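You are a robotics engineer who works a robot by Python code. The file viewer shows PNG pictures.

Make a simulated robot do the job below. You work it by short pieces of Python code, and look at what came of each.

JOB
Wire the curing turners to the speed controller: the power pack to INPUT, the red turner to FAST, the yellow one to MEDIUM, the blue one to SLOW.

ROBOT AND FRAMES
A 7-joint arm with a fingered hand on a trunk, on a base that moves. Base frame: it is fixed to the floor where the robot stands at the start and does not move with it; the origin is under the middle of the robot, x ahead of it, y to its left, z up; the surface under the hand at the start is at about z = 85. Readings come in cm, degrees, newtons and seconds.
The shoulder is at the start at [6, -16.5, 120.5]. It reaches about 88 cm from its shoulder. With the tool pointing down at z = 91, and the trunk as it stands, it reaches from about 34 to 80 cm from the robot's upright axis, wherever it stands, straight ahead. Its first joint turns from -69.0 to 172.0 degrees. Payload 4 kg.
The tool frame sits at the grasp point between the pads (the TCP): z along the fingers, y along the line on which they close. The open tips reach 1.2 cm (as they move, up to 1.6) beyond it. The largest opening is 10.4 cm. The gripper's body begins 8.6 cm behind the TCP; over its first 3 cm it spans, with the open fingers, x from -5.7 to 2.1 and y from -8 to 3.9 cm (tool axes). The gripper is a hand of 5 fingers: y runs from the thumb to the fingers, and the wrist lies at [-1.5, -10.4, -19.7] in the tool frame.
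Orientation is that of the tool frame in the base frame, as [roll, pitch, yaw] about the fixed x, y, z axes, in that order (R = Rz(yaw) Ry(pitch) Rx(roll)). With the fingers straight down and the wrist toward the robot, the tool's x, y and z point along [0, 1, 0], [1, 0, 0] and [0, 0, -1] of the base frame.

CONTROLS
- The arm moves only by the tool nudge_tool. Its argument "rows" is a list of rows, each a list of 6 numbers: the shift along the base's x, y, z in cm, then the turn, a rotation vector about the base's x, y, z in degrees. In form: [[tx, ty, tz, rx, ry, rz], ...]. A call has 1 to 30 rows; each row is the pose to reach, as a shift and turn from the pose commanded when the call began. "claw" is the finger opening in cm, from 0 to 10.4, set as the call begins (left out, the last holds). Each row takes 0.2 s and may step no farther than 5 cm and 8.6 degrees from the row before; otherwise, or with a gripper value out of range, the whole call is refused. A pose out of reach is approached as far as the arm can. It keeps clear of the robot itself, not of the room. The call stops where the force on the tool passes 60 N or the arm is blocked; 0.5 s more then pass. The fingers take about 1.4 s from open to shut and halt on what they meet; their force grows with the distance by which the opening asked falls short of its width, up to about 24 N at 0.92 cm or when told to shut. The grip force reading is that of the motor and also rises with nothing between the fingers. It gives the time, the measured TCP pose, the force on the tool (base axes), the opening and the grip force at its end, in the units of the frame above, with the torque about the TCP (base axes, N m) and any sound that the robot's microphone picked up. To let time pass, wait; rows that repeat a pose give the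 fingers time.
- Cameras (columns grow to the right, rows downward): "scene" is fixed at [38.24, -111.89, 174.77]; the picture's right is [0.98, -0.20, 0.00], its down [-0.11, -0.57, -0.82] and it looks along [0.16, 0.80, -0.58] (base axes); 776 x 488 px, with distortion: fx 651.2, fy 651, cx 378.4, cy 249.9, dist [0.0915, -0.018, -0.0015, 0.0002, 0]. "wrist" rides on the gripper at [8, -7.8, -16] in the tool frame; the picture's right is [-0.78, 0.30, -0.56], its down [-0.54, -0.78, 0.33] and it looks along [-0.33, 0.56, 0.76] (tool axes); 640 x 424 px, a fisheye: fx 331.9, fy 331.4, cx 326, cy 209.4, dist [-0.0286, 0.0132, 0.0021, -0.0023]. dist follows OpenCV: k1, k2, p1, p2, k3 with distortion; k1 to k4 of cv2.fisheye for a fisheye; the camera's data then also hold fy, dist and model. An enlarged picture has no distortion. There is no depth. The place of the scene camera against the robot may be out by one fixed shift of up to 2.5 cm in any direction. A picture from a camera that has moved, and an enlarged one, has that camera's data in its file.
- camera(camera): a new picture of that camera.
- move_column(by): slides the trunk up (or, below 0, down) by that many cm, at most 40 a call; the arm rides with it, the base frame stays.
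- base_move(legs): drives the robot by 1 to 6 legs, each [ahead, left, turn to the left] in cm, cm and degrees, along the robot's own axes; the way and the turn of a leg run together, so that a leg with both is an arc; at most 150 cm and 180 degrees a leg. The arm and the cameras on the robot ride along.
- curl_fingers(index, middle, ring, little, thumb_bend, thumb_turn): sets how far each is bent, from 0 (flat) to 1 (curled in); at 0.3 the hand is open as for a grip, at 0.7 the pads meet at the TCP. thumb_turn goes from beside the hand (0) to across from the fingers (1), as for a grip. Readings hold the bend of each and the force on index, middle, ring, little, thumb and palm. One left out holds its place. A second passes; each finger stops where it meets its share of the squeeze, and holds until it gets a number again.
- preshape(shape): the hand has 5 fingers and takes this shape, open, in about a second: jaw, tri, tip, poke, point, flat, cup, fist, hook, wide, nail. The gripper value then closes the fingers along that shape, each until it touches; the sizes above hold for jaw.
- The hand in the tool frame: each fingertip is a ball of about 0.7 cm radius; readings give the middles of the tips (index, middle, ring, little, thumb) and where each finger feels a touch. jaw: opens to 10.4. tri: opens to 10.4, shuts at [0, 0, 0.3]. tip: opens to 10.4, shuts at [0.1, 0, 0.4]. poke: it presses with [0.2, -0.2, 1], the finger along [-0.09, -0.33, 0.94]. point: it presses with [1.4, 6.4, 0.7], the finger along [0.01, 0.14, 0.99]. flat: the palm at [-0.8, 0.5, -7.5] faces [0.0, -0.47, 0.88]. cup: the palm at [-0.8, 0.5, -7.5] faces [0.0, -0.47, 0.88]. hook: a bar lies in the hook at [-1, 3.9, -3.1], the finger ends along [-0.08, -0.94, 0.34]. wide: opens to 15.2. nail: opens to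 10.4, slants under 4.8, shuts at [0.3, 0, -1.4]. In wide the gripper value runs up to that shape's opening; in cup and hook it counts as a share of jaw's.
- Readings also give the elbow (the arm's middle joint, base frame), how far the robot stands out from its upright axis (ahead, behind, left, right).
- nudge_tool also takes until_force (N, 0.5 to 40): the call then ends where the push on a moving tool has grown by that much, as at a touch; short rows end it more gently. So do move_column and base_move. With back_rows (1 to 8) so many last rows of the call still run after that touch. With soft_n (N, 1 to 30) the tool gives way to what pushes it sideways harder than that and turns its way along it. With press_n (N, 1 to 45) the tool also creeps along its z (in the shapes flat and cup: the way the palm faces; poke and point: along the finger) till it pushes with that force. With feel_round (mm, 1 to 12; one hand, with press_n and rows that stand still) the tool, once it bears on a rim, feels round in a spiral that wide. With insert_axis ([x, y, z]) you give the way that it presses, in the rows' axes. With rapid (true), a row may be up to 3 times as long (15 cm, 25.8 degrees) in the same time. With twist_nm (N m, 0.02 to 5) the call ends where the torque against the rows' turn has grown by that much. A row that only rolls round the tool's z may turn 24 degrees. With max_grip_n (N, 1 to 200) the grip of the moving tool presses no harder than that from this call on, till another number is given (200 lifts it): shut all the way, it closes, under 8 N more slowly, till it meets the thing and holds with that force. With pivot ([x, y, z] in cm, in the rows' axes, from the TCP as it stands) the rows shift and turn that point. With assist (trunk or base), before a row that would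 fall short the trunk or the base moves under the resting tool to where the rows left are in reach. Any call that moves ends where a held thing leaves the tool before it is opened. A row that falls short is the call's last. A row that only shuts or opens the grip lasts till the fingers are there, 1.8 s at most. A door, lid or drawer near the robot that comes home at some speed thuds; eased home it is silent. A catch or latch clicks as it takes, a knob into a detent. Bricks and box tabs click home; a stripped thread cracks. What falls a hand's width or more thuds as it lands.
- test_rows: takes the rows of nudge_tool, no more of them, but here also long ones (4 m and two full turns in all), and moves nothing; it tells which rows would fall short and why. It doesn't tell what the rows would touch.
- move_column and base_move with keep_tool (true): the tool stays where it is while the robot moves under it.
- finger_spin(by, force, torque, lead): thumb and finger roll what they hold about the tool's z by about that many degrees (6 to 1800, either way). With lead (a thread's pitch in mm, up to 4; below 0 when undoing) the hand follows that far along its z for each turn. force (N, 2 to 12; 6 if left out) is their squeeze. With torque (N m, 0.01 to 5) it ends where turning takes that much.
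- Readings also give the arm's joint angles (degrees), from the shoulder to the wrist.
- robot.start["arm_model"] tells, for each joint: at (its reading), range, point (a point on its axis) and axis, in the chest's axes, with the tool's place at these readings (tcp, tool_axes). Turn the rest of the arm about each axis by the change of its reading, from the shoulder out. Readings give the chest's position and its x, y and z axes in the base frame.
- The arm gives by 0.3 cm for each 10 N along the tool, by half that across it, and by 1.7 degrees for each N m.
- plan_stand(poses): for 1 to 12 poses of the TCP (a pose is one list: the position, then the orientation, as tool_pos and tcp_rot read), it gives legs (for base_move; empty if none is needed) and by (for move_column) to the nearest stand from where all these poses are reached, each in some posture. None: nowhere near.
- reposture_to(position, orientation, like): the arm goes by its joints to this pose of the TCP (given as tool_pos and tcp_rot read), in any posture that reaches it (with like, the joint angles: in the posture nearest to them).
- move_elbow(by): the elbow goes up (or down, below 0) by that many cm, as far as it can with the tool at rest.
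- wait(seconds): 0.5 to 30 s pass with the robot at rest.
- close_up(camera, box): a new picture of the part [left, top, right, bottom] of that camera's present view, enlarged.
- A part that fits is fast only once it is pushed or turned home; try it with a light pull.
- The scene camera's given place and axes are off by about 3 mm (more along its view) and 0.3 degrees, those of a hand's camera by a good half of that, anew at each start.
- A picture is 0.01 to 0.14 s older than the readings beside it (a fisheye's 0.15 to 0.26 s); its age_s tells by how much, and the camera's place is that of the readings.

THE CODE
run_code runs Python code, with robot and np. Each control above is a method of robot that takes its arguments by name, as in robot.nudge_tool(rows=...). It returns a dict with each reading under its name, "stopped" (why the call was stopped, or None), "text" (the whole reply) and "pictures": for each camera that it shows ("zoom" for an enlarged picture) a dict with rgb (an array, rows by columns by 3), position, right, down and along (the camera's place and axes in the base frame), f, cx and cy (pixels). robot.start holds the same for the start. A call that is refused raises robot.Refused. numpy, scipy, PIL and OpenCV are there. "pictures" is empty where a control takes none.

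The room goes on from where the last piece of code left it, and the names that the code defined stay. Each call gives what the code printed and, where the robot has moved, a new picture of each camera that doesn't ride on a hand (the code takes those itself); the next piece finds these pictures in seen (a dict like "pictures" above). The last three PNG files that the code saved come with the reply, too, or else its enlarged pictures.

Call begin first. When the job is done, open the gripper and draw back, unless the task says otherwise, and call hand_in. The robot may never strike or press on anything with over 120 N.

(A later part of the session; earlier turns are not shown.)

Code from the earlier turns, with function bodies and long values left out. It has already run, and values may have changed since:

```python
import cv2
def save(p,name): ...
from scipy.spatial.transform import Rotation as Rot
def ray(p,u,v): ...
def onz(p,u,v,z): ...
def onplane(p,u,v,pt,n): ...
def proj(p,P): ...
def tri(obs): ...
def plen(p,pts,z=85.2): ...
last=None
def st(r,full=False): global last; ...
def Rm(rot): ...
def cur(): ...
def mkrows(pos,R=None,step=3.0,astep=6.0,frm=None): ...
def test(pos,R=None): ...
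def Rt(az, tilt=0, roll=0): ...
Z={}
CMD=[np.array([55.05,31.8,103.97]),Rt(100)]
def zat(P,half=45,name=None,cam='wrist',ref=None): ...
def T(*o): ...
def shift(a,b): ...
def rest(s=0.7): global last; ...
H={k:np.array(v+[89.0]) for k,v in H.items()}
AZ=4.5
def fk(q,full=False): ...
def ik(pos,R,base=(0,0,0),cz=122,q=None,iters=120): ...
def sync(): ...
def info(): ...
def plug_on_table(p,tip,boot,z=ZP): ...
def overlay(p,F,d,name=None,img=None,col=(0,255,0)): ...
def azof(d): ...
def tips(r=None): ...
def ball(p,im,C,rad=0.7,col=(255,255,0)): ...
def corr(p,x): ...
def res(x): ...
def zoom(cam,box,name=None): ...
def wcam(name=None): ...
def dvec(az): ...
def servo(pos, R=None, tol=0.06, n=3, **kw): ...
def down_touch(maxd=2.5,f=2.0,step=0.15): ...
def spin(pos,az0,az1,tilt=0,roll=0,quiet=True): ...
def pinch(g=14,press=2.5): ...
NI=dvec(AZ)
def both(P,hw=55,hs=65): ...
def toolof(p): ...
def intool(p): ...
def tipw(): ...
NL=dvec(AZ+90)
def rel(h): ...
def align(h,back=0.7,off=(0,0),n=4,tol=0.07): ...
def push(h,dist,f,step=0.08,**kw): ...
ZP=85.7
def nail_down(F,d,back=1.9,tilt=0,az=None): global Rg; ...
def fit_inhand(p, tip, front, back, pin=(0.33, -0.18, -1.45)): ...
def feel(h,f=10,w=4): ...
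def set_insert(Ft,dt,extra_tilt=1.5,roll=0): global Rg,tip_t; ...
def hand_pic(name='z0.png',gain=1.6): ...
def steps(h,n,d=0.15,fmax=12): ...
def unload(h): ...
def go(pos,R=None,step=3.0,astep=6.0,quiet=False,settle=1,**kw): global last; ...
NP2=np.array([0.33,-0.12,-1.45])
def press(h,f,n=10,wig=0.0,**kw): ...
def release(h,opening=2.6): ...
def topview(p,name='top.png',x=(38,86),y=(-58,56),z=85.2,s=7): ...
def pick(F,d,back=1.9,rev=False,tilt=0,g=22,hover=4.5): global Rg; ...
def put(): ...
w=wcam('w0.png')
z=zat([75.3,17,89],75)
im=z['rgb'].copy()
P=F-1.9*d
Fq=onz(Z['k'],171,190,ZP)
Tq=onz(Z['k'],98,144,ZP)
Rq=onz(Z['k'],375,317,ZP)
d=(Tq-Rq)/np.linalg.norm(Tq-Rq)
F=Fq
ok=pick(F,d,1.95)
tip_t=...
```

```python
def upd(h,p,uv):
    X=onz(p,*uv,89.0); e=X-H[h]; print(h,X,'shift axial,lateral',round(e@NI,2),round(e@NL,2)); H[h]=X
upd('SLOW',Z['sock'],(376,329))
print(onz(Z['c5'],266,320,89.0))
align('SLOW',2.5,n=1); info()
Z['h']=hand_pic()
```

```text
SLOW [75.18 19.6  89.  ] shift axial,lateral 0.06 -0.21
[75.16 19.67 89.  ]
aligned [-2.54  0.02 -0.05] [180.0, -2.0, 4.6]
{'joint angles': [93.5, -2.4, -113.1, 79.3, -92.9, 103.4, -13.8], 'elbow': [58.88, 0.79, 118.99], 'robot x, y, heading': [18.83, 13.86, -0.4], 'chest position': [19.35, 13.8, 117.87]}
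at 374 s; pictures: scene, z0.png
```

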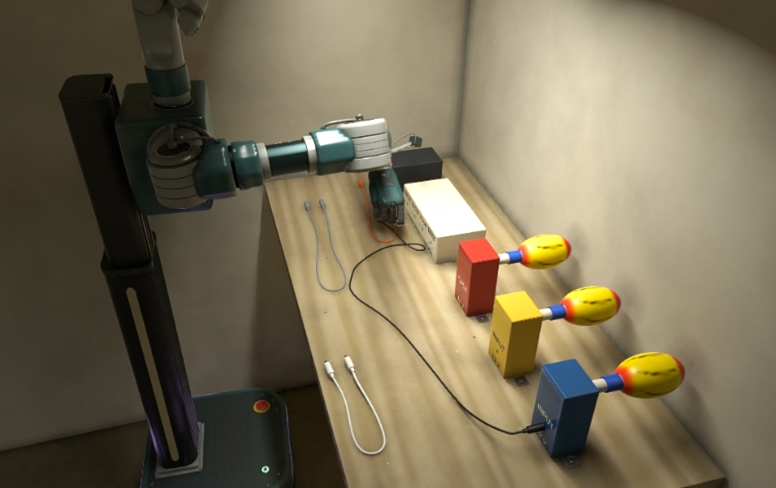

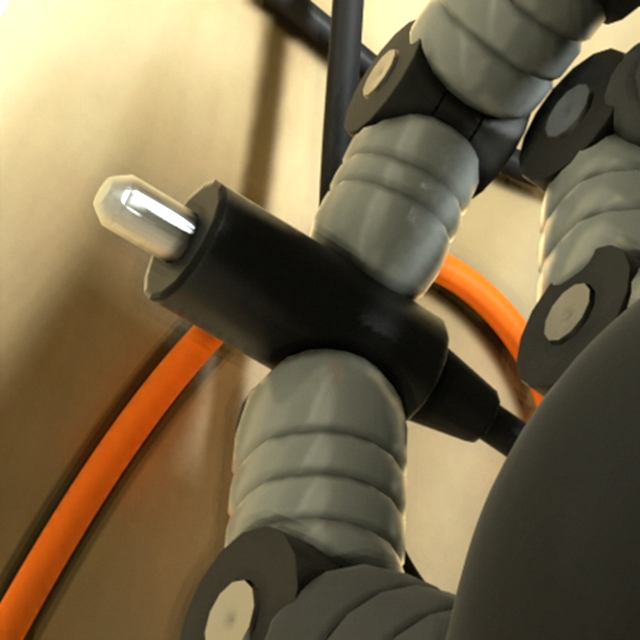

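```python
Ft,dt=fit_inhand(Z['h'],(98,196),(183,241),(491,423))
set_insert(Ft,dt,extra_tilt=0.5)
def catch(h,off=(0,0)):
    align(h,0.8,off)
    r=push(h,1.7,3)
    rest(0.5); print('touch',rel(h),last['mean force'])
    steps(h,6,0.15,6.5)
    held=False
    for i in range(7):
        go(CMD[0]-0.15*NI,quiet=True); rest(0.5); f=np.array(last['mean force']); print(' pull',rel(h),f)
        if f@NI>1.5: held=True; break
    print('held',held); return held
def home(h,f=21):
    go(CMD[0]+0.3*NI,quiet=True)
    r=press(h,12,8); print(r.get('heard'))
    for i in range(2):
        r=press(h,f,14,0.1); print('heard',r.get('heard'),[l for l in r['text'].split('\n') if 'heard' in l])
        if 'heard' in r['text']: break
    return r
held=catch('SLOW')
if held: r=home('SLOW')
```

```text
front [ 2.25 -0.21 -1.29] dir [1.   0.01 0.07] tip [ 3.2  -0.2  -1.22] res [ 0.1 -0.9  0.   0.7 -0.6  0.3  0.1  0.7  0.  -0.5]
tip_t [ 3.2  -0.2  -1.22] plug dir [1.   0.08 0.01] yaw 0.6 pitch 4.1
aligned [-0.92 -0.01 -0.04] [-179.7, -4.6, 5.3]
t 379.7 pos [72.13, 19.25, 87.34] rot [-179.7, -4.5, 5.3] F [-0.2, 1.7, 0.5] T [-0.03, -0.04, 0.03] open 0.64 gf 22.0 ff [19.8, 0.1, 0.0, 0.0, 19.6, 0.0] stop stopped in row 15: the force on the tool changed by as much as was asked; the commanded pose now lies on the row's line, as far along as the tool got
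rel [ 0.02  0.12 -0.19] None []
touch [ 0.02  0.12 -0.18] [-0.27, 0.54, -0.25]
[ 0.04  0.16 -0.21] F [-2.08  1.29  0.3 ] open 0.6 [21.1, 0.0, 0.1, 0.0, 21.1, 0.0] [] []
[ 0.16  0.16 -0.09] F [-3.91  1.03 -0.23] open 0.59 [20.8, 0.0, 0.1, 0.0, 20.6, 0.0] [] []
[ 0.07  0.17 -0.15] F [-5.02  1.67  0.61] open 0.59 [21.1, 0.1, 0.1, 0.0, 20.9, 0.1] [] []
[ 0.45  0.07 -0.19] F [-7.3   0.34  0.45] open 0.59 [20.7, 0.0, 0.0, 0.1, 20.4, 0.1] [] []
 pull [ 0.43  0.06 -0.22] [-3.42  1.01  1.5 ]
 pull [ 0.36  0.11 -0.19] [-1.75  0.68  1.23]
 pull [ 0.16  0.02 -0.13] [2.68 1.82 1.02]
held True
t 389.7 pos [72.65, 19.16, 87.25] rot [-179.7, -4.4, 5.3] F [-13.6, -0.5, 0.3] T [-0.02, -0.22, 0.02] open 0.6 gf 21.3 ff [21.6, 0.0, 0.1, 0.0, 21.4, 0.0] stop None
rel [ 0.53 -0.01 -0.28] [0.38, 0.93, -1.43] [0.25, -1.2, -1.55] []
None
t 392.7 pos [73.31, 19.34, 87.23] rot [-179.7, -4.4, 5.2] F [-19.5, -3.0, 1.8] T [0.06, -0.27, -0.08] open 0.56 gf 21.7 ff [20.3, 0.0, 0.1, 0.0, 21.4, 0.0] stop None
rel [ 1.2   0.12 -0.3 ] [0.38, 0.93, -1.43] [-0.29, -1.12, -1.52] []
heard None []
t 395.7 pos [73.44, 19.21, 87.34] rot [-179.7, -4.4, 5.2] F [-21.2, -4.0, 3.8] T [0.05, -0.32, -0.09] open 0.56 gf 21.7 ff [19.9, 0.0, 0.0, 0.1, 22.2, 0.0] stop None
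rel [ 1.32 -0.02 -0.19] [0.38, 0.93, -1.43] [-0.48, -1.07, -1.72] []
heard None []
at 396 s; pictures: scene
```

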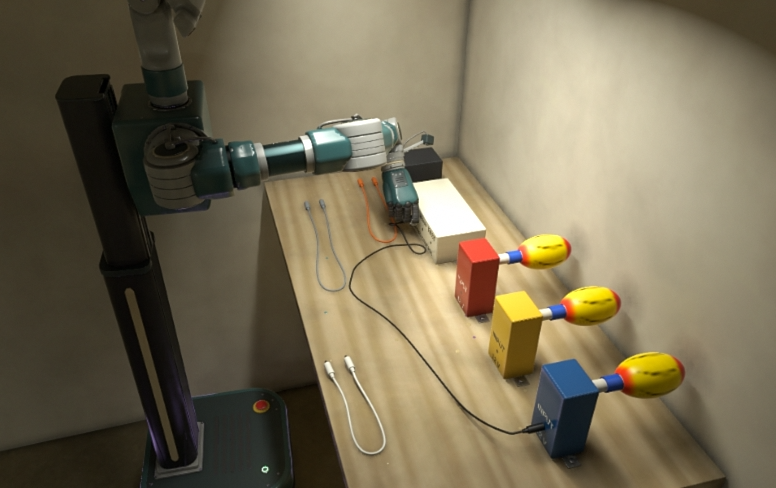

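```python
release('SLOW')
a,b=both(H['SLOW']-1.5*NI,45)
```

```text
unloaded [ 1.16  0.12 -0.15] [-1.02 -1.01  0.55]
t 404.0 pos [65.39, 18.47, 92.39] rot [-179.6, -4.5, 5.2] F [-0.1, 0.3, 1.2] T [0.0, -0.01, 0.06] open 2.65 gf 0.1 ff [0.1, 0.0, 0.0, 0.2, 0.0, 0.0] stop None
at 405 s; pictures: scene, z0.png, z1.png
```

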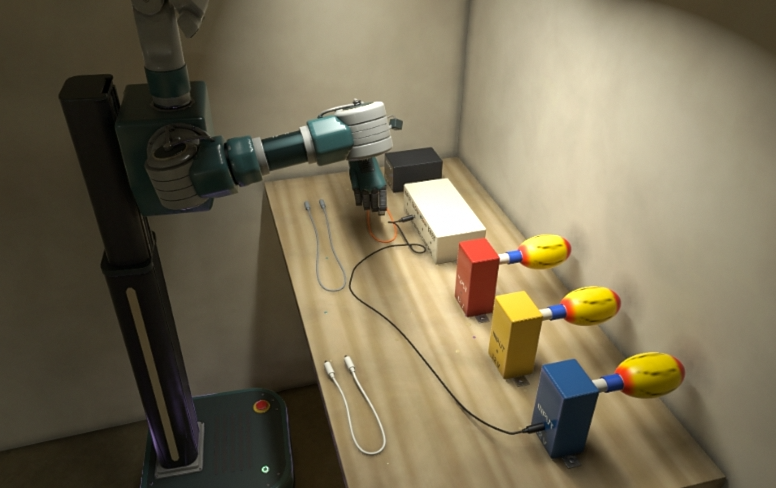

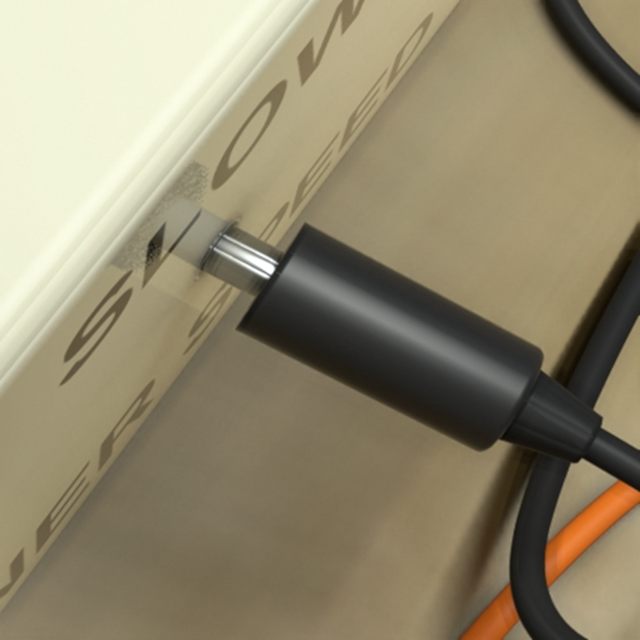

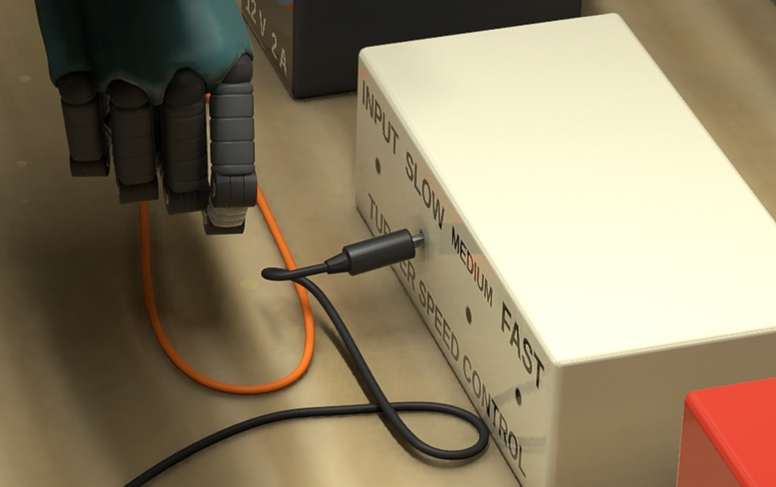

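```python
Z['i1'],Z['i1s']=a,b
Fc,e=T(('i1',274,277),('i1s',409,243));Rr,e2=T(('i1',513,400),('i1s',347,261));Hh,e3=T(('i1',219,248),('i1s',423,239))
d=(Fc-Rr)/np.linalg.norm(Fc-Rr)
print(Fc,e,Rr,e2,Hh,e3,'gap',(Hh-Fc)@NI,'dir',d,azof(d), 'H',H['SLOW'],onz(a,219,248,89))
Rg=Rt(AZ,3)
Pp=Rr-0.62*d
go(Pp+[-1.5,0,3.5]-Rg.apply(NP2),Rg,step=1.5,quiet=True)
servo(Pp-Rg.apply(NP2),Rg,step=0.8,n=2)
r=st(robot.nudge_tool(rows=[[0]*6]*8,claw=0,max_grip_n=6)); rest(0.5); print(last['mean force'],last['fingertips'],last.get('touch'))
hand_pic('z0.png')
r=st(robot.nudge_tool(rows=[[0]*6]*5,claw=0,max_grip_n=20)); rest(0.5); print(last['mean force'],last['fingertips'],last.get('touch'))
hand_pic('z1.png');
```

```text
[74.51 19.6  88.94] [0.015, 0.015] [71.83 19.22 88.63] [0.016, 0.016] [75.11 19.67 89.02] [0.033, 0.033] gap 0.5981874386641935 dir [0.98 0.14 0.11] 8.064868056763052 H [75.18 19.6  89.  ] [75.07 19.67 89.  ]
t 410.0 pos [70.98, 19.12, 87.19] rot [-180.0, -3.2, 4.6] F [-0.4, 0.0, 0.7] T [-0.01, -0.02, -0.02] open 2.65 gf 0.1 ff [0.1, 0.0, 0.0, 0.1, 0.0, 0.1] stop None
t 412.8 pos [70.95, 19.08, 87.15] rot [-180.0, -3.3, 4.6] F [-1.1, -0.4, -0.1] T [-0.02, 0.04, 0.01] open 0.16 gf 6.0 ff [5.4, 0.0, 0.0, 0.0, 4.9, 0.1] stop None
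[-1.6, -0.57, 0.2] [[0.42, 0.53, -1.39], [-0.83, -0.3, -5.94], [-2.49, -0.53, -6.46], [-3.68, -0.63, -7.01], [0.3, -1.23, -1.48]] [[0.54, 0.03, -1.3], None, None, None, [0.38, -0.58, -1.43]]
t 414.4 pos [71.0, 19.01, 87.1] rot [-180.0, -3.3, 4.6] F [-3.1, -0.9, -0.2] T [0.02, -0.02, 0.0] open 0.02 gf 20.2 ff [16.3, 0.0, 0.1, 0.1, 15.1, 0.1] stop None
[-2.21, -0.84, -0.04] [[0.42, 0.53, -1.39], [-0.78, -0.22, -5.93], [-2.5, -0.4, -6.56], [-3.68, -0.63, -7.01], [0.22, -1.07, -1.63]] [[0.47, 0.08, -1.4], None, None, None, [0.36, -0.58, -1.44]]
at 415 s; pictures: scene, z0.png, z1.png
```

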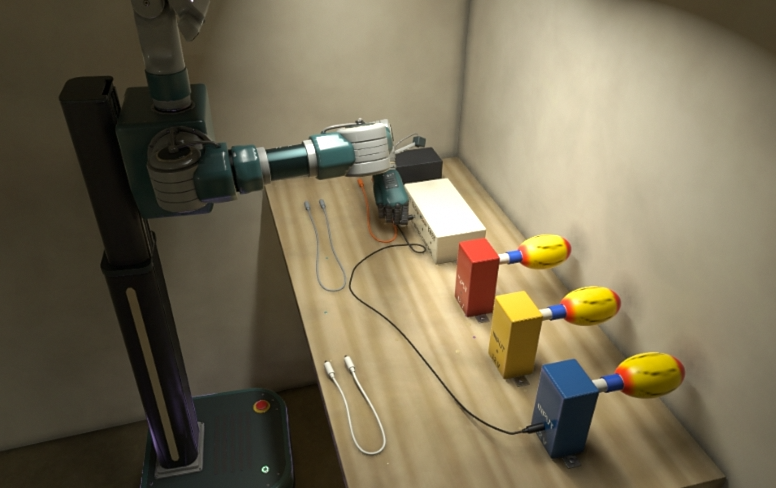

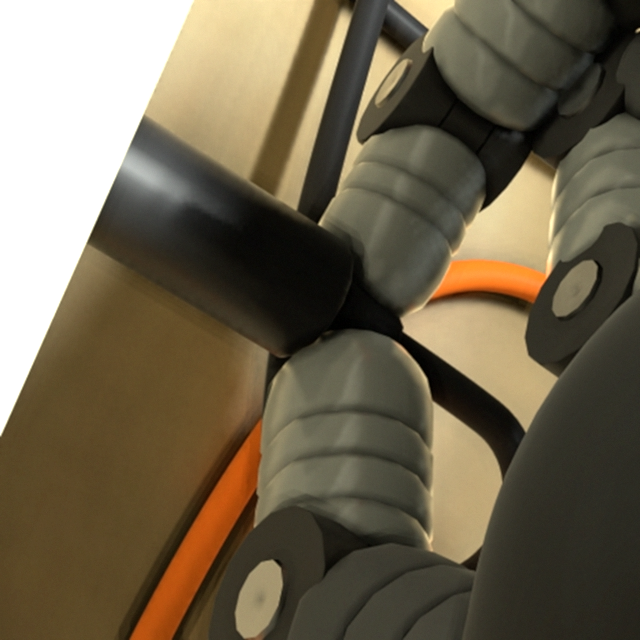

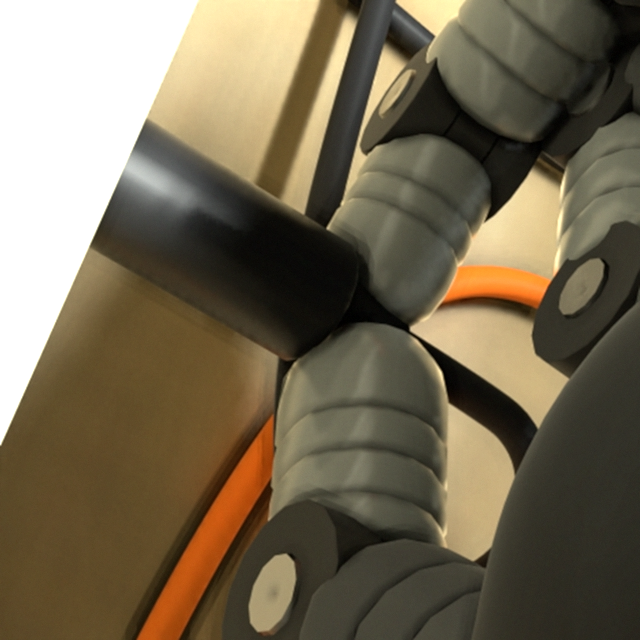

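```python
H['SLOW']=np.array([75.11,19.66,89.0])
def pinch_pt():
    ft=np.array(last['fingertips']); return np.array([0.33,(ft[0,1]+ft[4,1])/2,(ft[0,2]+ft[4,2])/2])
def prel(h,pt):
    e=np.array(last['tool_pos'])+Rm(last['tcp_rot']).apply(pt)-H[h]; return np.array([e@NI,e@NL,e[2]])
def drive(h,pt,fmax=28,n=20,d=0.22,off=(0,0)):
    for i in range(n):
        e=prel(h,pt)-[0,off[0],off[1]]
        c=-0.6*(e[1]*NL+e[2]*np.array([0,0,1.]))
        CMD[0],CMD[1]=cur()
        r=go(CMD[0]+c+(d*NI if i>0 else 0),quiet=True); hd='heard' in r['text']
        rest(0.5); f=np.array(last['mean force']); hd=hd or 'heard' in last['text']
        print(prel(h,pt),'F',np.array([f@NI,f@NL,f[2]]),'T',last['ft_torque'],'thumb',last['fingertips'][4],'op',last['opening'],[l for l in (r['text']+'\n'+last['text']).split('\n') if 'heard' in l])
        if hd or abs(f@NI)>fmax or r['stopped']: break
    CMD[0],CMD[1]=cur()
    return hd
pt=np.array([0.33,-0.27,-1.48])
print(prel('SLOW',pt))
go(CMD[0]+[0,0.2,0.3],step=0.15,quiet=True); rest(0.5)
hd=drive('SLOW',pt)
```

```text
[-3.9  -0.06 -0.4 ]
[-3.91  0.12 -0.07] F [-2.89 -1.18 -0.14] T [0.0, 0.0, -0.07] thumb [0.16, -1.05, -1.61] op 0.01 []
[-3.89  0.04 -0.04] F [-6.49 -0.95 -0.53] T [0.01, -0.06, -0.02] thumb [0.16, -1.05, -1.61] op 0.0 []
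[-3.84 -0.01  0.02] F [-8.52 -1.09 -0.57] T [0.02, -0.1, -0.04] thumb [0.13, -1.03, -1.55] op 0.0 []
[-3.53  0.06 -0.14] F [-11.99  -2.13  -0.24] T [0.04, -0.14, -0.08] thumb [0.13, -1.03, -1.55] op 0.0 []
SOUND ['snap']
[-3.33 -0.01  0.11] F [-9.26 -1.95 -0.4 ] T [0.04, -0.13, -0.06] thumb [0.13, -1.03, -1.55] op 0.0 ['heard: snap']
at 422 s; pictures: scene
```

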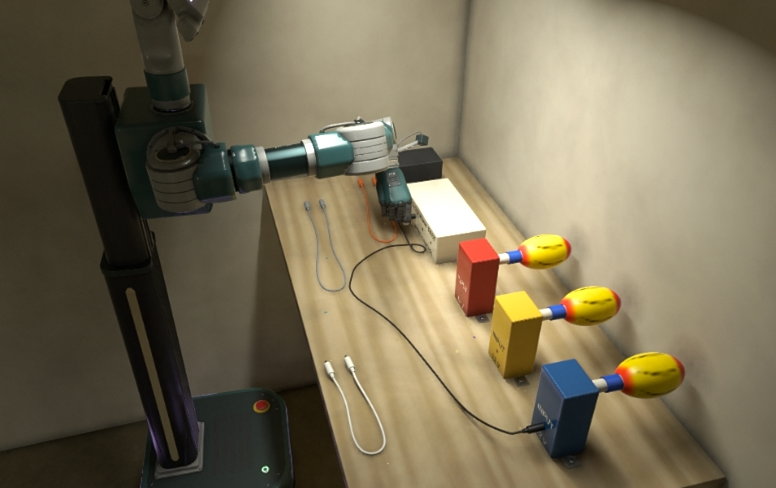

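```python
hd=drive('SLOW',pt,fmax=15,n=5)
release('SLOW')
a,b=both(H['SLOW']-1.5*NI,45)
```

```text
[-3.33 -0.01  0.08] F [-9.56 -1.22  0.65] T [0.06, -0.12, -0.08] thumb [0.13, -1.03, -1.55] op 0.0 []
[-3.12 -0.06  0.02] F [-11.81  -1.43   1.17] T [0.03, -0.17, -0.07] thumb [0.13, -1.03, -1.55] op 0.0 []
[-3.07 -0.05 -0.01] F [-16.99  -1.96   1.78] T [0.04, -0.23, -0.07] thumb [0.13, -1.03, -1.55] op 0.0 []
unloaded [-0.55  0.08 -0.16] [ 0.26 -1.35  0.47]
t 436.9 pos [63.61, 18.44, 92.61] rot [-180.0, -3.4, 4.6] F [-0.4, 0.3, 0.4] T [-0.02, 0.0, 0.0] open 2.64 gf 0.0 ff [0.1, 0.0, 0.1, 0.1, 0.0, 0.1] stop None
at 438 s; pictures: scene, z0.png, z1.png
```

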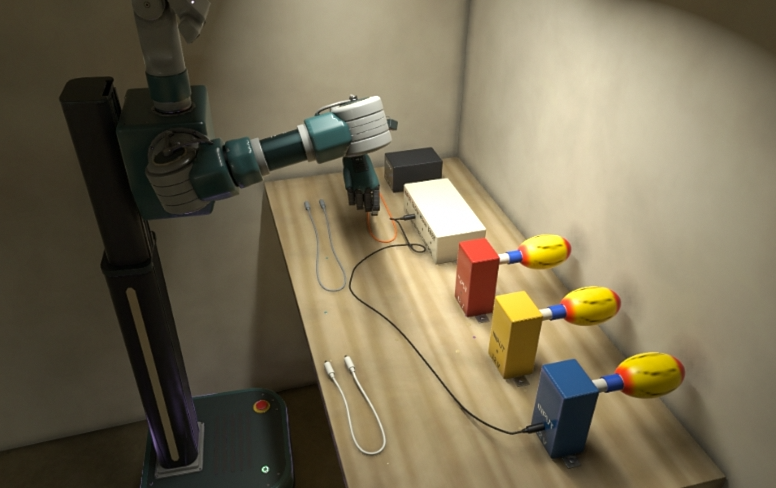

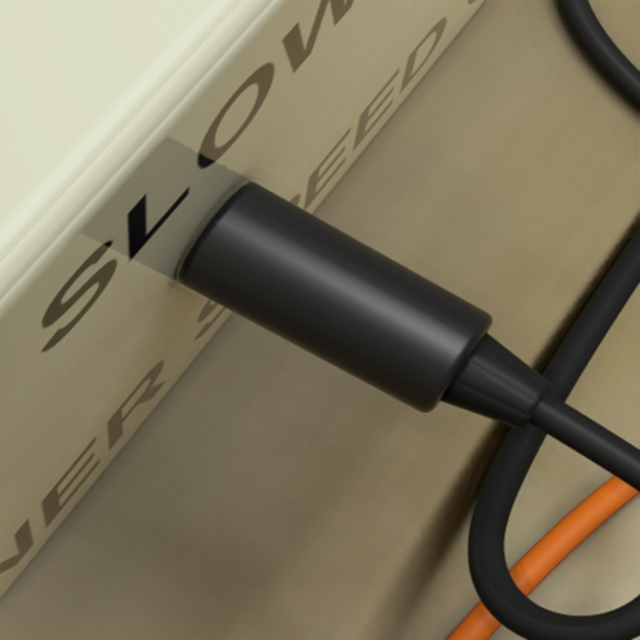

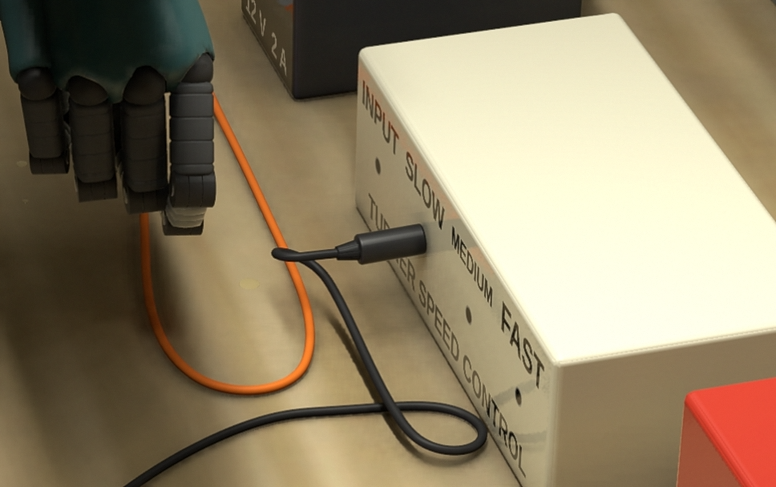

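```python
go([58,22,100],Rt(45),quiet=True)
st(robot.preshape(shape='tri'))
go([54,30,98],Rt(93),claw=2.6); info()
go([54,33.5,92],Rt(93)); rest(); info()
w=wcam('w0.png'); Z['k']=zat([52.5,35,85.7],65,'z0.png',ref=w)
```

```text
t 440.3 pos [58.4, 22.03, 99.85] rot [179.9, 0.1, 45.1] F [-0.6, 0.7, -0.4] T [0.03, 0.01, -0.01] open 10.04 gf 0.0 ff [0.0, 0.0, 0.0, 0.0, 0.1, 0.0] stop None
t 442.4 pos [54.49, 30.15, 98.0] rot [-179.9, 0.2, 93.0] F [-0.2, 0.0, -0.1] T [0.0, 0.03, -0.01] open 2.55 gf 0.0 ff [0.0, 0.0, 0.1, 0.0, 0.1, 0.0] stop None
{'joint angles': [106.0, -2.0, -98.1, 120.5, -112.6, 93.0, -59.8], 'elbow': [57.65, 0.3, 126.12], 'robot x, y, heading': [18.83, 13.86, -0.4], 'chest position': [19.16, 13.61, 116.89]}
t 443.6 pos [54.53, 33.7, 91.84] rot [179.7, -0.2, 92.9] F [-0.4, 0.3, 0.2] T [0.01, 0.04, 0.04] open 2.55 gf 0.0 ff [0.1, 0.0, 0.0, 0.0, 0.1, 0.1] stop None
{'joint angles': [93.3, -8.1, -101.8, 113.4, -124.6, 96.1, -59.9], 'elbow': [58.23, 4.0, 118.77], 'robot x, y, heading': [18.83, 13.86, -0.4], 'chest position': [19.16, 13.87, 117.08]}
at 444 s; pictures: scene, w0.png, z0.png
```

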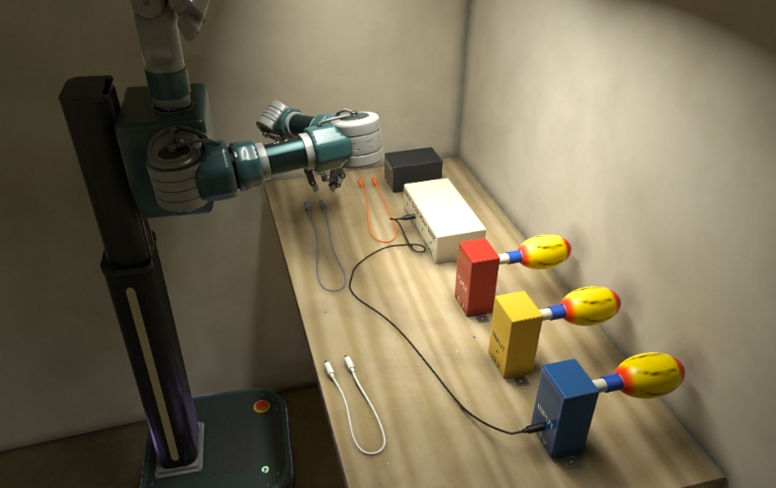

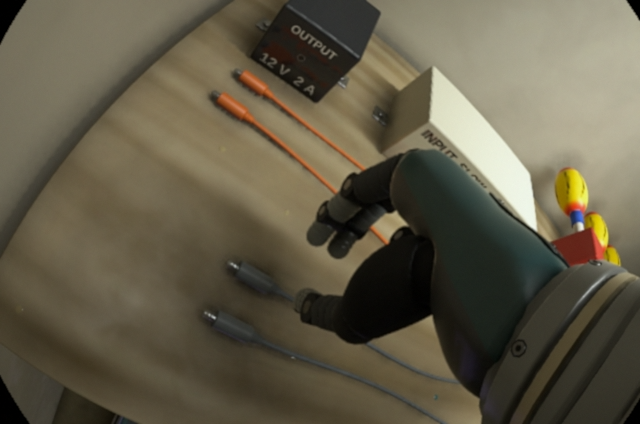

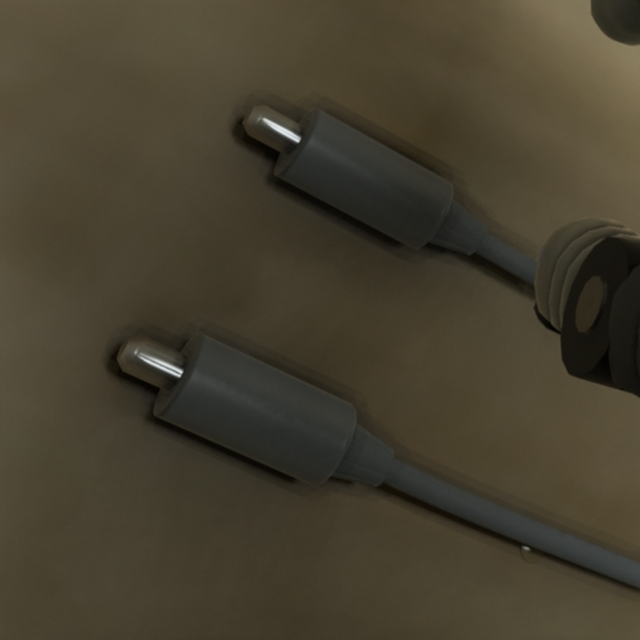

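```python
sync()
F,d=plug_on_table(Z['k'],(245,118),(478,241),ZP)
FB,dB=plug_on_table(Z['k'],(119,353),(387,468),ZP)
def tri_pick(F,d,rev=False,tilt=0,az=None,roll=0):
    global Rg
    Rg=Rt(azof(-d if rev else d) if az is None else az,tilt,roll)
    P=F-1.4*d
    servo(np.array([P[0],P[1],85.9+1.6])-Rg.apply([0,0,0.35]),Rg,n=2,step=1.5)
    down_touch(2.2,2,0.12); rest(0.5)
    z=zat(np.array(last['tool_pos']),55); overlay(z,F,d,'z0.png')
    if last['tool_pos'][2]>86.6: print('HIGH TOUCH'); return False
    pinch(g=10,press=2.5)
    go(CMD[0]+[0,0,2],step=0.5,quiet=True); rest(0.5); st(last)
    return last['opening']>0.35
def tri_put(xy,az,tilt=0):
    go([xy[0],xy[1],CMD[0][2]],Rt(az,tilt),step=1.0,astep=4,quiet=True)
    go([xy[0],xy[1],87.0],step=0.7,quiet=True)
    down_touch(1.4,1.5,0.1)
    go(CMD[0]+[0,0,0.05],claw=2.4,settle=5,quiet=True)
    go(CMD[0]+[0,0,3],step=0.8,quiet=True)
ok=tri_pick(F,d)
if ok:
    tri_put([60,31],60)
    go(CMD[0]+[0,0,3],quiet=True); st(robot.preshape(shape='nail')); go(CMD[0]+[0,0,-2],claw=2.3,quiet=True); rest()
    w=wcam('w0.png'); Z['k']=zat([60,31,85.7],55,'z1.png',ref=w)
```

```text
front [53.97 37.02 85.7 ] az 93.5 len 4.68
front [49.94 36.79 85.7 ] az 94.3 len 4.69
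t 448.7 pos [54.02, 35.67, 88.06] rot [-179.9, 0.4, 93.6] F [0.0, -0.5, 0.2] T [0.0, -0.02, 0.02] open 2.58 gf 0.1 ff [0.0, 0.0, 0.1, 0.1, 0.0, 0.0] stop None
t 452.6 pos [53.99, 35.62, 86.12] rot [-179.8, 0.4, 93.6] F [-0.3, -0.1, 0.0] T [-0.02, 0.03, 0.03] open 2.58 gf 0.0 ff [0.0, 0.0, 0.0, 0.0, 1.0, 0.0] stop stopped in row 17: the force on the tool changed by as much as was asked; the commanded pose now lies on the row's line, as far along as the tool got
stopped in row 17: the force on the tool changed by as much as was asked; the commanded pose now lies on the row's line, as far along as the tool got
t 454.6 pos [54.16, 35.62, 86.28] rot [-179.9, 0.3, 93.5] F [0.1, 0.4, 1.1] T [0.03, 0.03, -0.03] open 2.75 gf 0.0 ff [0.9, 0.0, 0.0, 0.1, 1.2, 0.1] stop None
t 456.6 pos [54.15, 35.61, 86.33] rot [-179.9, 0.4, 93.5] F [0.3, 0.9, 1.7] T [0.0, 0.04, 0.02] open 0.63 gf 10.1 ff [5.3, 5.6, 0.1, 0.1, 12.2, 0.0] stop None
[[0.9, 0.98, 0.4], [-0.9, 0.94, 0.44], [-2.43, -0.74, -6.32], [-3.59, -0.7, -6.9], [0.03, -1.31, 0.33]] [[0.87, 0.47, 0.46], [-0.88, 0.55, 0.49], None, None, [-0.03, -0.85, 0.56]]
t 458.9 pos [54.07, 35.78, 88.2] rot [-179.9, 0.4, 93.5] F [0.1, 0.6, -0.1] T [0.0, 0.0, -0.01] open 0.61 gf 10.1 ff [4.7, 5.4, 0.0, 0.0, 9.9, 0.0] stop None
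t 464.0 pos [59.82, 31.05, 86.29] rot [180.0, -0.2, 60.2] F [-0.1, 0.1, 1.5] T [-0.02, -0.02, -0.01] open 0.59 gf 10.3 ff [5.2, 5.5, 0.0, 0.0, 10.6, 0.0] stop stopped in row 8: the force on the tool changed by as much as was asked; the commanded pose now lies on the row's line, as far along as the tool got
stopped in row 8: the force on the tool changed by as much as was asked; the commanded pose now lies on the row's line, as far along as the tool got
t 469.1 pos [59.88, 31.07, 92.29] rot [180.0, -0.2, 60.2] F [0.2, -0.3, 0.0] T [0.04, 0.02, -0.02] open 9.14 gf 0.1 ff [0.0, 0.1, 0.0, 0.0, 0.0, 0.0] stop None
at 471 s; pictures: scene, z0.png, w0.png, z1.png
```

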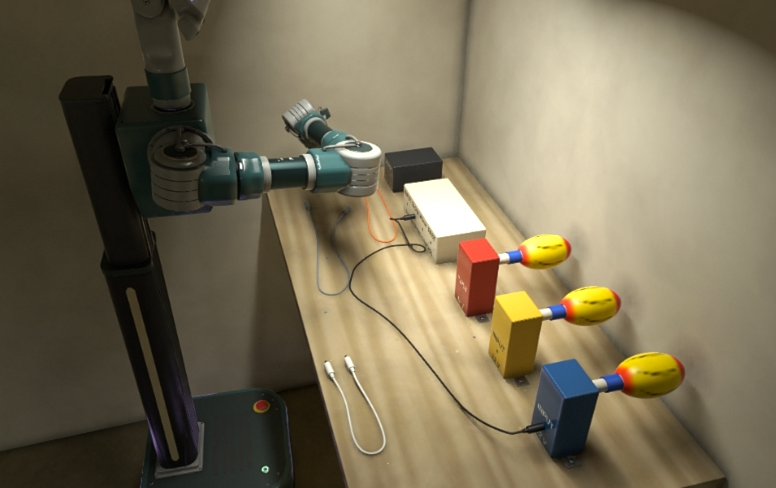

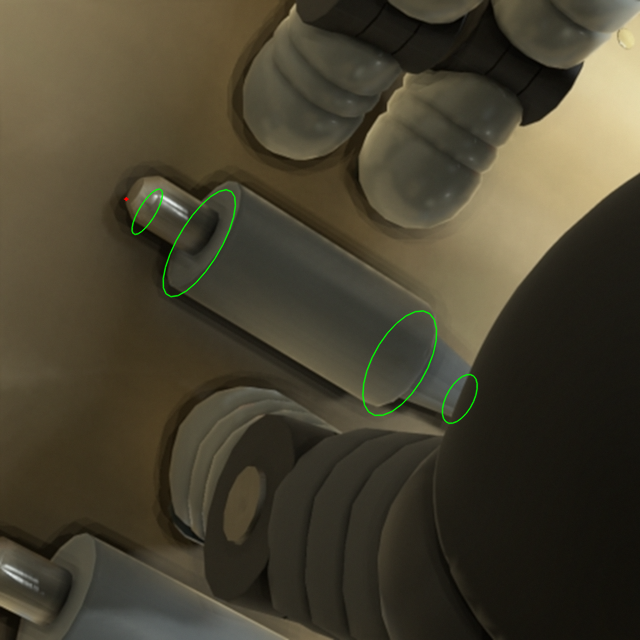

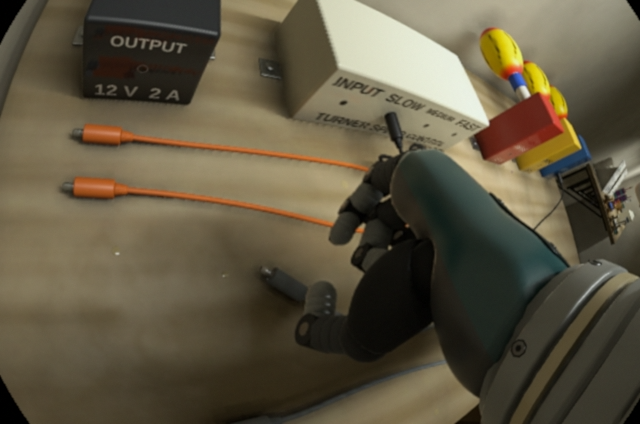

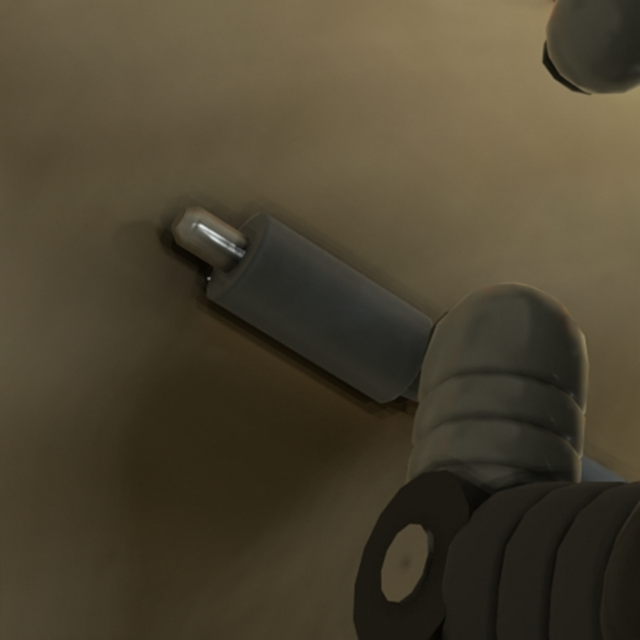

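```python
def plug3(p,tip,front,rear):
    Tq,Fq,Rq=[onz(p,*x,ZP) for x in (tip,front,rear)]
    d=Tq-Rq;L=np.linalg.norm(d);d/=L;print('front',Fq,'az',round(azof(d),1),'len',round(L,2));return Fq,d
F,d=plug3(Z['k'],(175,223),(236,257),(411,360))
ok=pick(F,d,1.95)
def pre(h,roll,dist=10):
    global Rg,tip_t
    tip_t=np.array([3.15,-0.2,-1.35]); Rg=Rot.from_rotvec(NI*np.radians(roll))*Rt(AZ,2)
    go(H[h]-dist*NI-Rg.apply(tip_t)+[0,0,1.5],Rg,step=1.2,astep=4); info(); rest()
    wcam('w0.png')
    Z['sock']=zat(H[h],40,'z1.png')
if ok:
    go(CMD[0]+[0,0,3],quiet=True)
    go([60,20,92],Rt(20),step=1.2,astep=4,quiet=True)
    pre('MEDIUM',15)
```

```text
front [60.63 32.38 85.7 ] az 59.0 len 3.78
t 474.1 pos [59.46, 30.52, 85.46] rot [-180.0, -0.1, 59.1] F [1.3, -0.7, 0.6] T [0.02, -0.04, 0.01] open 2.29 gf 0.1 ff [0.0, 0.0, 0.1, 0.1, 0.0, 0.0] stop None
t 477.0 pos [59.32, 30.57, 84.34] rot [-180.0, -0.1, 59.1] F [-0.1, 0.6, 1.9] T [0.03, -0.05, -0.01] open 2.37 gf 0.0 ff [1.3, 0.1, 0.1, 0.0, 0.0, 0.0] stop stopped in row 12: the force on the tool changed by as much as was asked; the commanded pose now lies on the row's line, as far along as the tool got
stopped in row 12: the force on the tool changed by as much as was asked; the commanded pose now lies on the row's line, as far along as the tool got
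front in tool [ 2.21  0.18 -1.32]
t 478.7 pos [59.3, 30.6, 84.39] rot [179.9, -0.2, 59.1] F [-0.6, 0.5, 3.7] T [0.0, -0.03, 0.01] open 2.28 gf 0.1 ff [3.2, 0.0, 0.1, 0.1, 0.0, 0.1] stop None
t 480.9 pos [59.35, 30.55, 84.31] rot [179.9, -0.2, 59.1] F [1.1, -0.6, 2.9] T [0.0, -0.06, 0.01] open 0.83 gf 9.9 ff [11.8, 0.0, 0.0, 0.1, 7.8, 0.1] stop None
[[0.37, 1.04, -1.4], [-0.93, -0.27, -5.76], [-2.48, -0.63, -6.44], [-3.61, -0.6, -6.99], [0.28, -1.3, -1.61]] [[0.46, 0.78, -1.14], None, None, None, [0.27, -0.76, -1.51]]
t 486.4 pos [59.43, 30.73, 87.66] rot [-180.0, -0.1, 59.1] F [0.6, 0.8, -1.1] T [-0.03, 0.0, 0.01] open 0.7 gf 21.5 ff [19.3, 0.0, 0.0, 0.0, 18.6, 0.0] stop None
[0.37, 1.04, -1.4] [0.32, -1.19, -1.56] [[0.35, 0.58, -1.35], None, None, None, [0.28, -0.64, -1.42]]
t 492.1 pos [62.66, 13.08, 88.92] rot [-164.8, -1.5, 3.9] F [-0.2, 0.7, 0.1] T [0.0, 0.02, -0.01] open 0.68 gf 22.1 ff [21.3, 0.0, 0.1, 0.0, 19.8, 0.0] stop None
{'joint angles': [86.8, 20.2, -106.6, 107.7, -101.9, 95.8, -4.4], 'elbow': [57.03, -12.77, 119.61], 'robot x, y, heading': [18.83, 13.86, -0.4], 'chest position': [19.3, 13.75, 122.17]}
at 493 s; pictures: scene, z0.png, w0.png, z1.png
```

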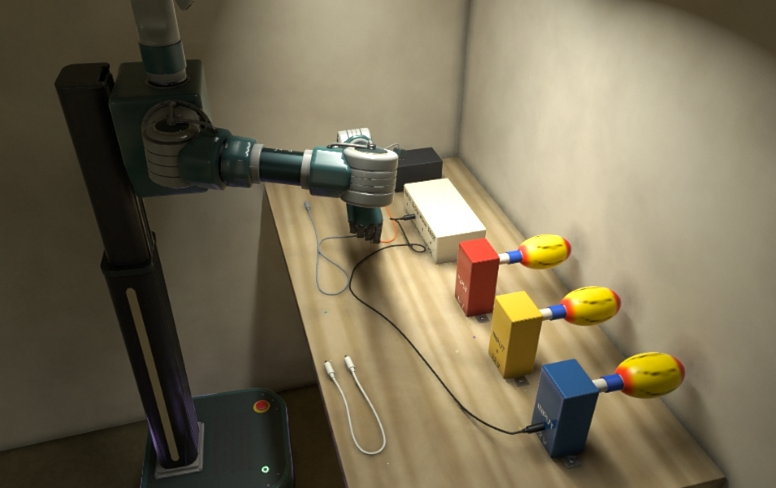

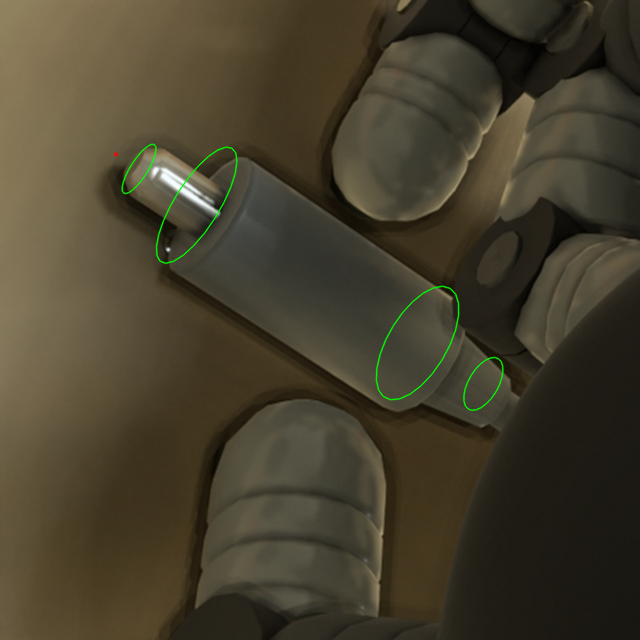

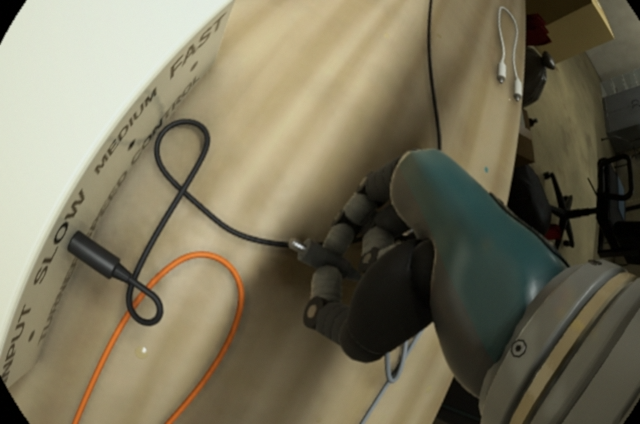

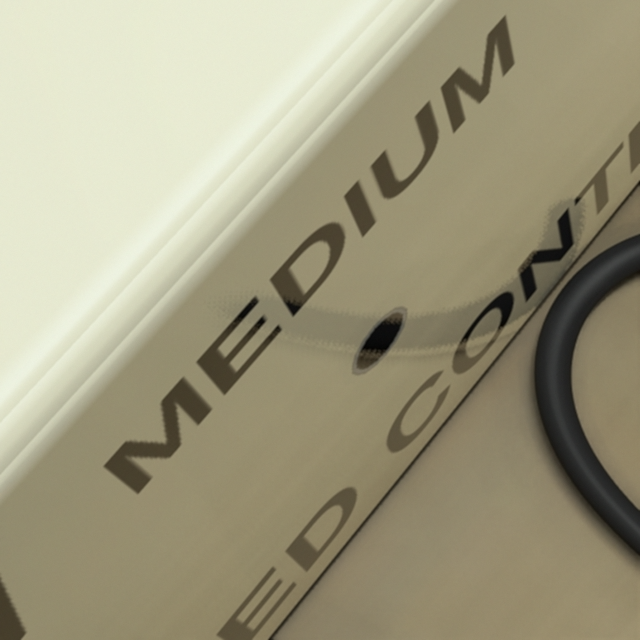

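```python
upd('MEDIUM',Z['sock'],(380,341))
go(H['MEDIUM']-3*NI-Rg.apply(tip_t)+[0,0,1.0],step=1.5,quiet=True)
align('MEDIUM',2.5,n=1); info()
Z['h']=hand_pic(); print(last['fingertips'])
```

```text
MEDIUM [75.51 13.7  89.  ] shift axial,lateral -0.09 -0.16
aligned [-2.55 -0.11 -0.01] [-164.9, -1.4, 3.9]
{'joint angles': [85.9, 16.7, -106.4, 91.5, -102.7, 93.0, -16.7], 'elbow': [57.84, -10.95, 119.29], 'robot x, y, heading': [18.83, 13.86, -0.4], 'chest position': [19.33, 13.73, 122.17]}
[[0.43, 0.89, -1.47], [-0.93, -0.27, -5.76], [-2.39, -0.33, -6.54], [-3.66, -0.57, -7.1], [0.17, -1.22, -1.52]]
at 497 s; pictures: scene, z0.png
```

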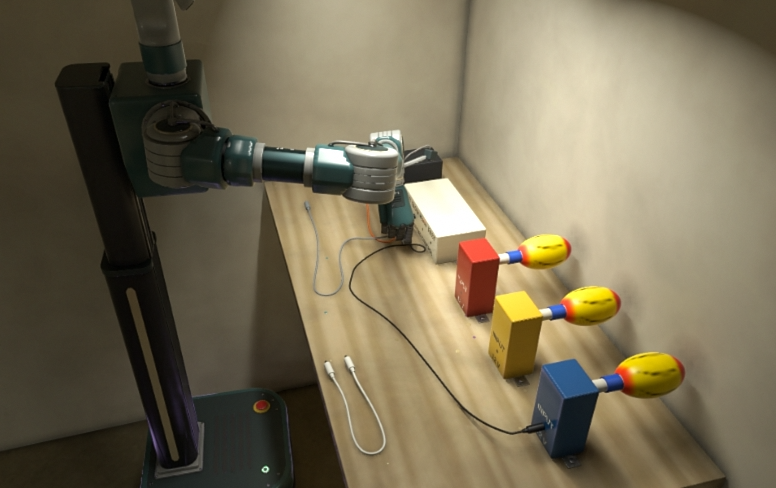

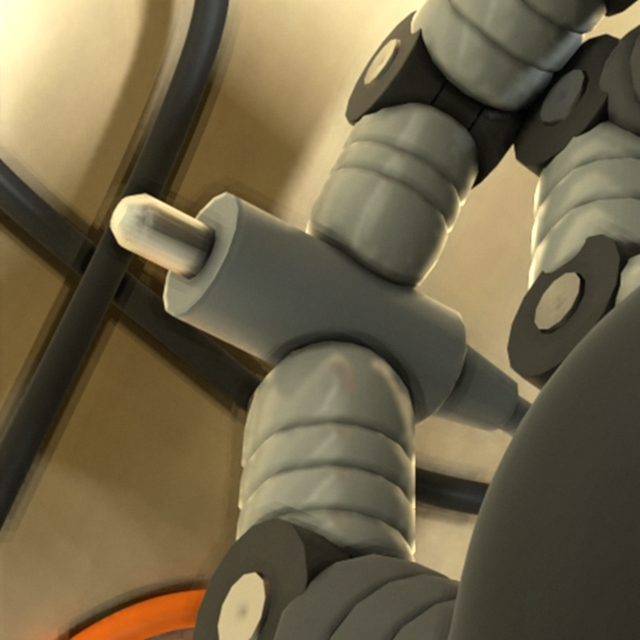

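```python
Ft,dt=fit_inhand(Z['h'],(115,216),(201,254),(510,408))
set_insert(Ft,dt,extra_tilt=0,roll=15)
held=catch('MEDIUM')
pt=Ft-dt*(Ft[0]-0.33)/dt[0]; print(pt)
if held:
    go(CMD[0]+0.3*NI,quiet=True); rest(0.5)
    hd=drive('MEDIUM',pt,fmax=16,n=10)
```

```text
front [ 1.95 -0.33 -1.35] dir [ 1.   -0.07  0.05] tip [ 2.9 -0.4 -1.3] res [-0.1 -0.9  0.1  0.7 -0.4  0.2 -0.5  0.5 -0.  -0.4]
tip_t [ 2.9 -0.4 -1.3] plug dir [ 1.    0.08 -0.  ] yaw -4.1 pitch 3.0
aligned [-0.85 -0.03 -0.01] [-164.7, -1.6, -0.6]
t 503.8 pos [72.96, 13.71, 87.61] rot [-164.8, -1.7, -0.5] F [-2.1, 1.3, 0.2] T [-0.02, -0.03, -0.01] open 0.6 gf 22.2 ff [19.9, 0.1, 0.1, 0.0, 19.7, 0.0] stop stopped in row 16: the force on the tool changed by as much as was asked; the commanded pose now lies on the row's line, as far along as the tool got
rel [0.31 0.   0.05] None []
touch [0.3  0.02 0.05] [-1.88, 0.64, 0.41]
[ 0.27  0.19 -0.03] F [-4.36  1.1   0.82] open 0.69 [19.9, 0.0, 0.1, 0.1, 20.4, 0.1] [] []
[ 0.45  0.08 -0.12] F [-5.53  1.03  0.86] open 0.69 [20.2, 0.0, 0.0, 0.0, 20.4, 0.0] [] []
[ 0.52 -0.01 -0.07] F [-7.92  0.75  0.13] open 0.69 [19.9, 0.0, 0.0, 0.0, 20.2, 0.1] [] []
 pull [ 0.48 -0.02 -0.02] [-4.23  0.86  0.7 ]
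 pull [ 0.46 -0.04  0.06] [-3.58  1.64  0.22]
 pull [0.36 0.03 0.07] [0.84 2.26 0.95]
 pull [0.36 0.09 0.13] [3.81 2.64 1.09]
held True
[ 0.33 -0.21 -1.43]
[-2.21  0.04  0.04] F [-1.35  3.96  1.99] T [-0.08, -0.08, 0.13] thumb [0.31, -1.24, -1.5] op 0.67 []
[-2.18  0.03 -0.02] F [-5.37  3.95  2.47] T [-0.01, -0.15, 0.09] thumb [0.31, -1.24, -1.5] op 0.68 []
[-2.13  0.1   0.04] F [-9.14  3.54  1.74] T [-0.06, -0.17, 0.08] thumb [0.31, -1.24, -1.5] op 0.67 []
[-2.   -0.07 -0.16] F [-12.21   3.26   2.18] T [-0.04, -0.2, 0.05] thumb [0.18, -1.22, -1.55] op 0.67 []
[-1.88  0.02 -0.03] F [-15.6    2.51   1.94] T [-0.02, -0.25, 0.01] thumb [0.18, -1.22, -1.55] op 0.67 []
SOUND ['snap']
[-1.52  0.06 -0.04] F [-12.99   2.2    2.37] T [-0.04, -0.22, 0.0] thumb [0.18, -1.22, -1.55] op 0.67 ['heard: snap']
at 519 s; pictures: scene
```

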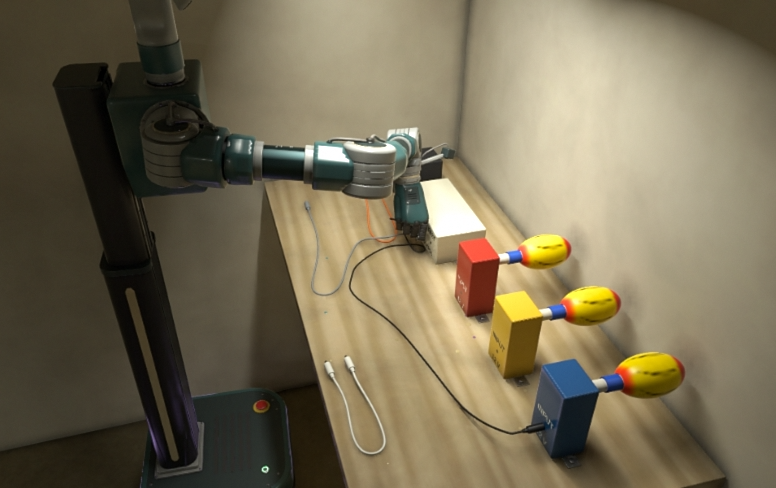

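```python
hd=drive('MEDIUM',pt,fmax=15,n=3)
def release(h,opening=2.4):
    unload(h)
    go(CMD[0],claw=opening,settle=5,quiet=True)
    up=-CMD[1].apply([0,0,1.]); up-=NI*(up@NI); up/=np.linalg.norm(up)
    sync()
    go(CMD[0]+2.6*up-0.8*NI,step=0.7,quiet=True)
    go(CMD[0]+[0,0,2.5]-7*NI,step=1.5); rest()
release('MEDIUM')
a,b=both(H['MEDIUM']-1.5*NI,45)
go([56,22,97],Rt(50),quiet=True)
go([51,33,90],Rt(93),claw=2.3,quiet=True); rest(); info()
Z['k']=zat([50,35,85.7],60,'z2.png')
```

```text
[-1.52  0.06 -0.03] F [-13.29   2.48   2.58] T [-0.05, -0.23, 0.01] thumb [0.18, -1.22, -1.55] op 0.67 []
[-1.54  0.02  0.25] F [-15.68   3.61   2.46] T [-0.01, -0.22, -0.01] thumb [0.18, -1.22, -1.55] op 0.67 []
unloaded [1.01 0.07 0.05] [0.22 4.59 2.8 ]
t 531.0 pos [65.89, 12.14, 92.73] rot [-164.7, -1.6, -0.6] F [0.3, 0.3, 0.5] T [-0.04, 0.03, -0.01] open 2.44 gf 0.1 ff [0.0, 0.0, 0.0, 0.0, 0.0, 0.0] stop None
{'joint angles': [77.1, -8.1, -103.2, 115.9, -138.2, 105.8, -60.3], 'elbow': [57.66, 3.98, 112.87], 'robot x, y, heading': [18.83, 13.86, -0.4], 'chest position': [19.2, 13.74, 120.82]}
at 537 s; pictures: scene, z0.png, z1.png, z2.png
```

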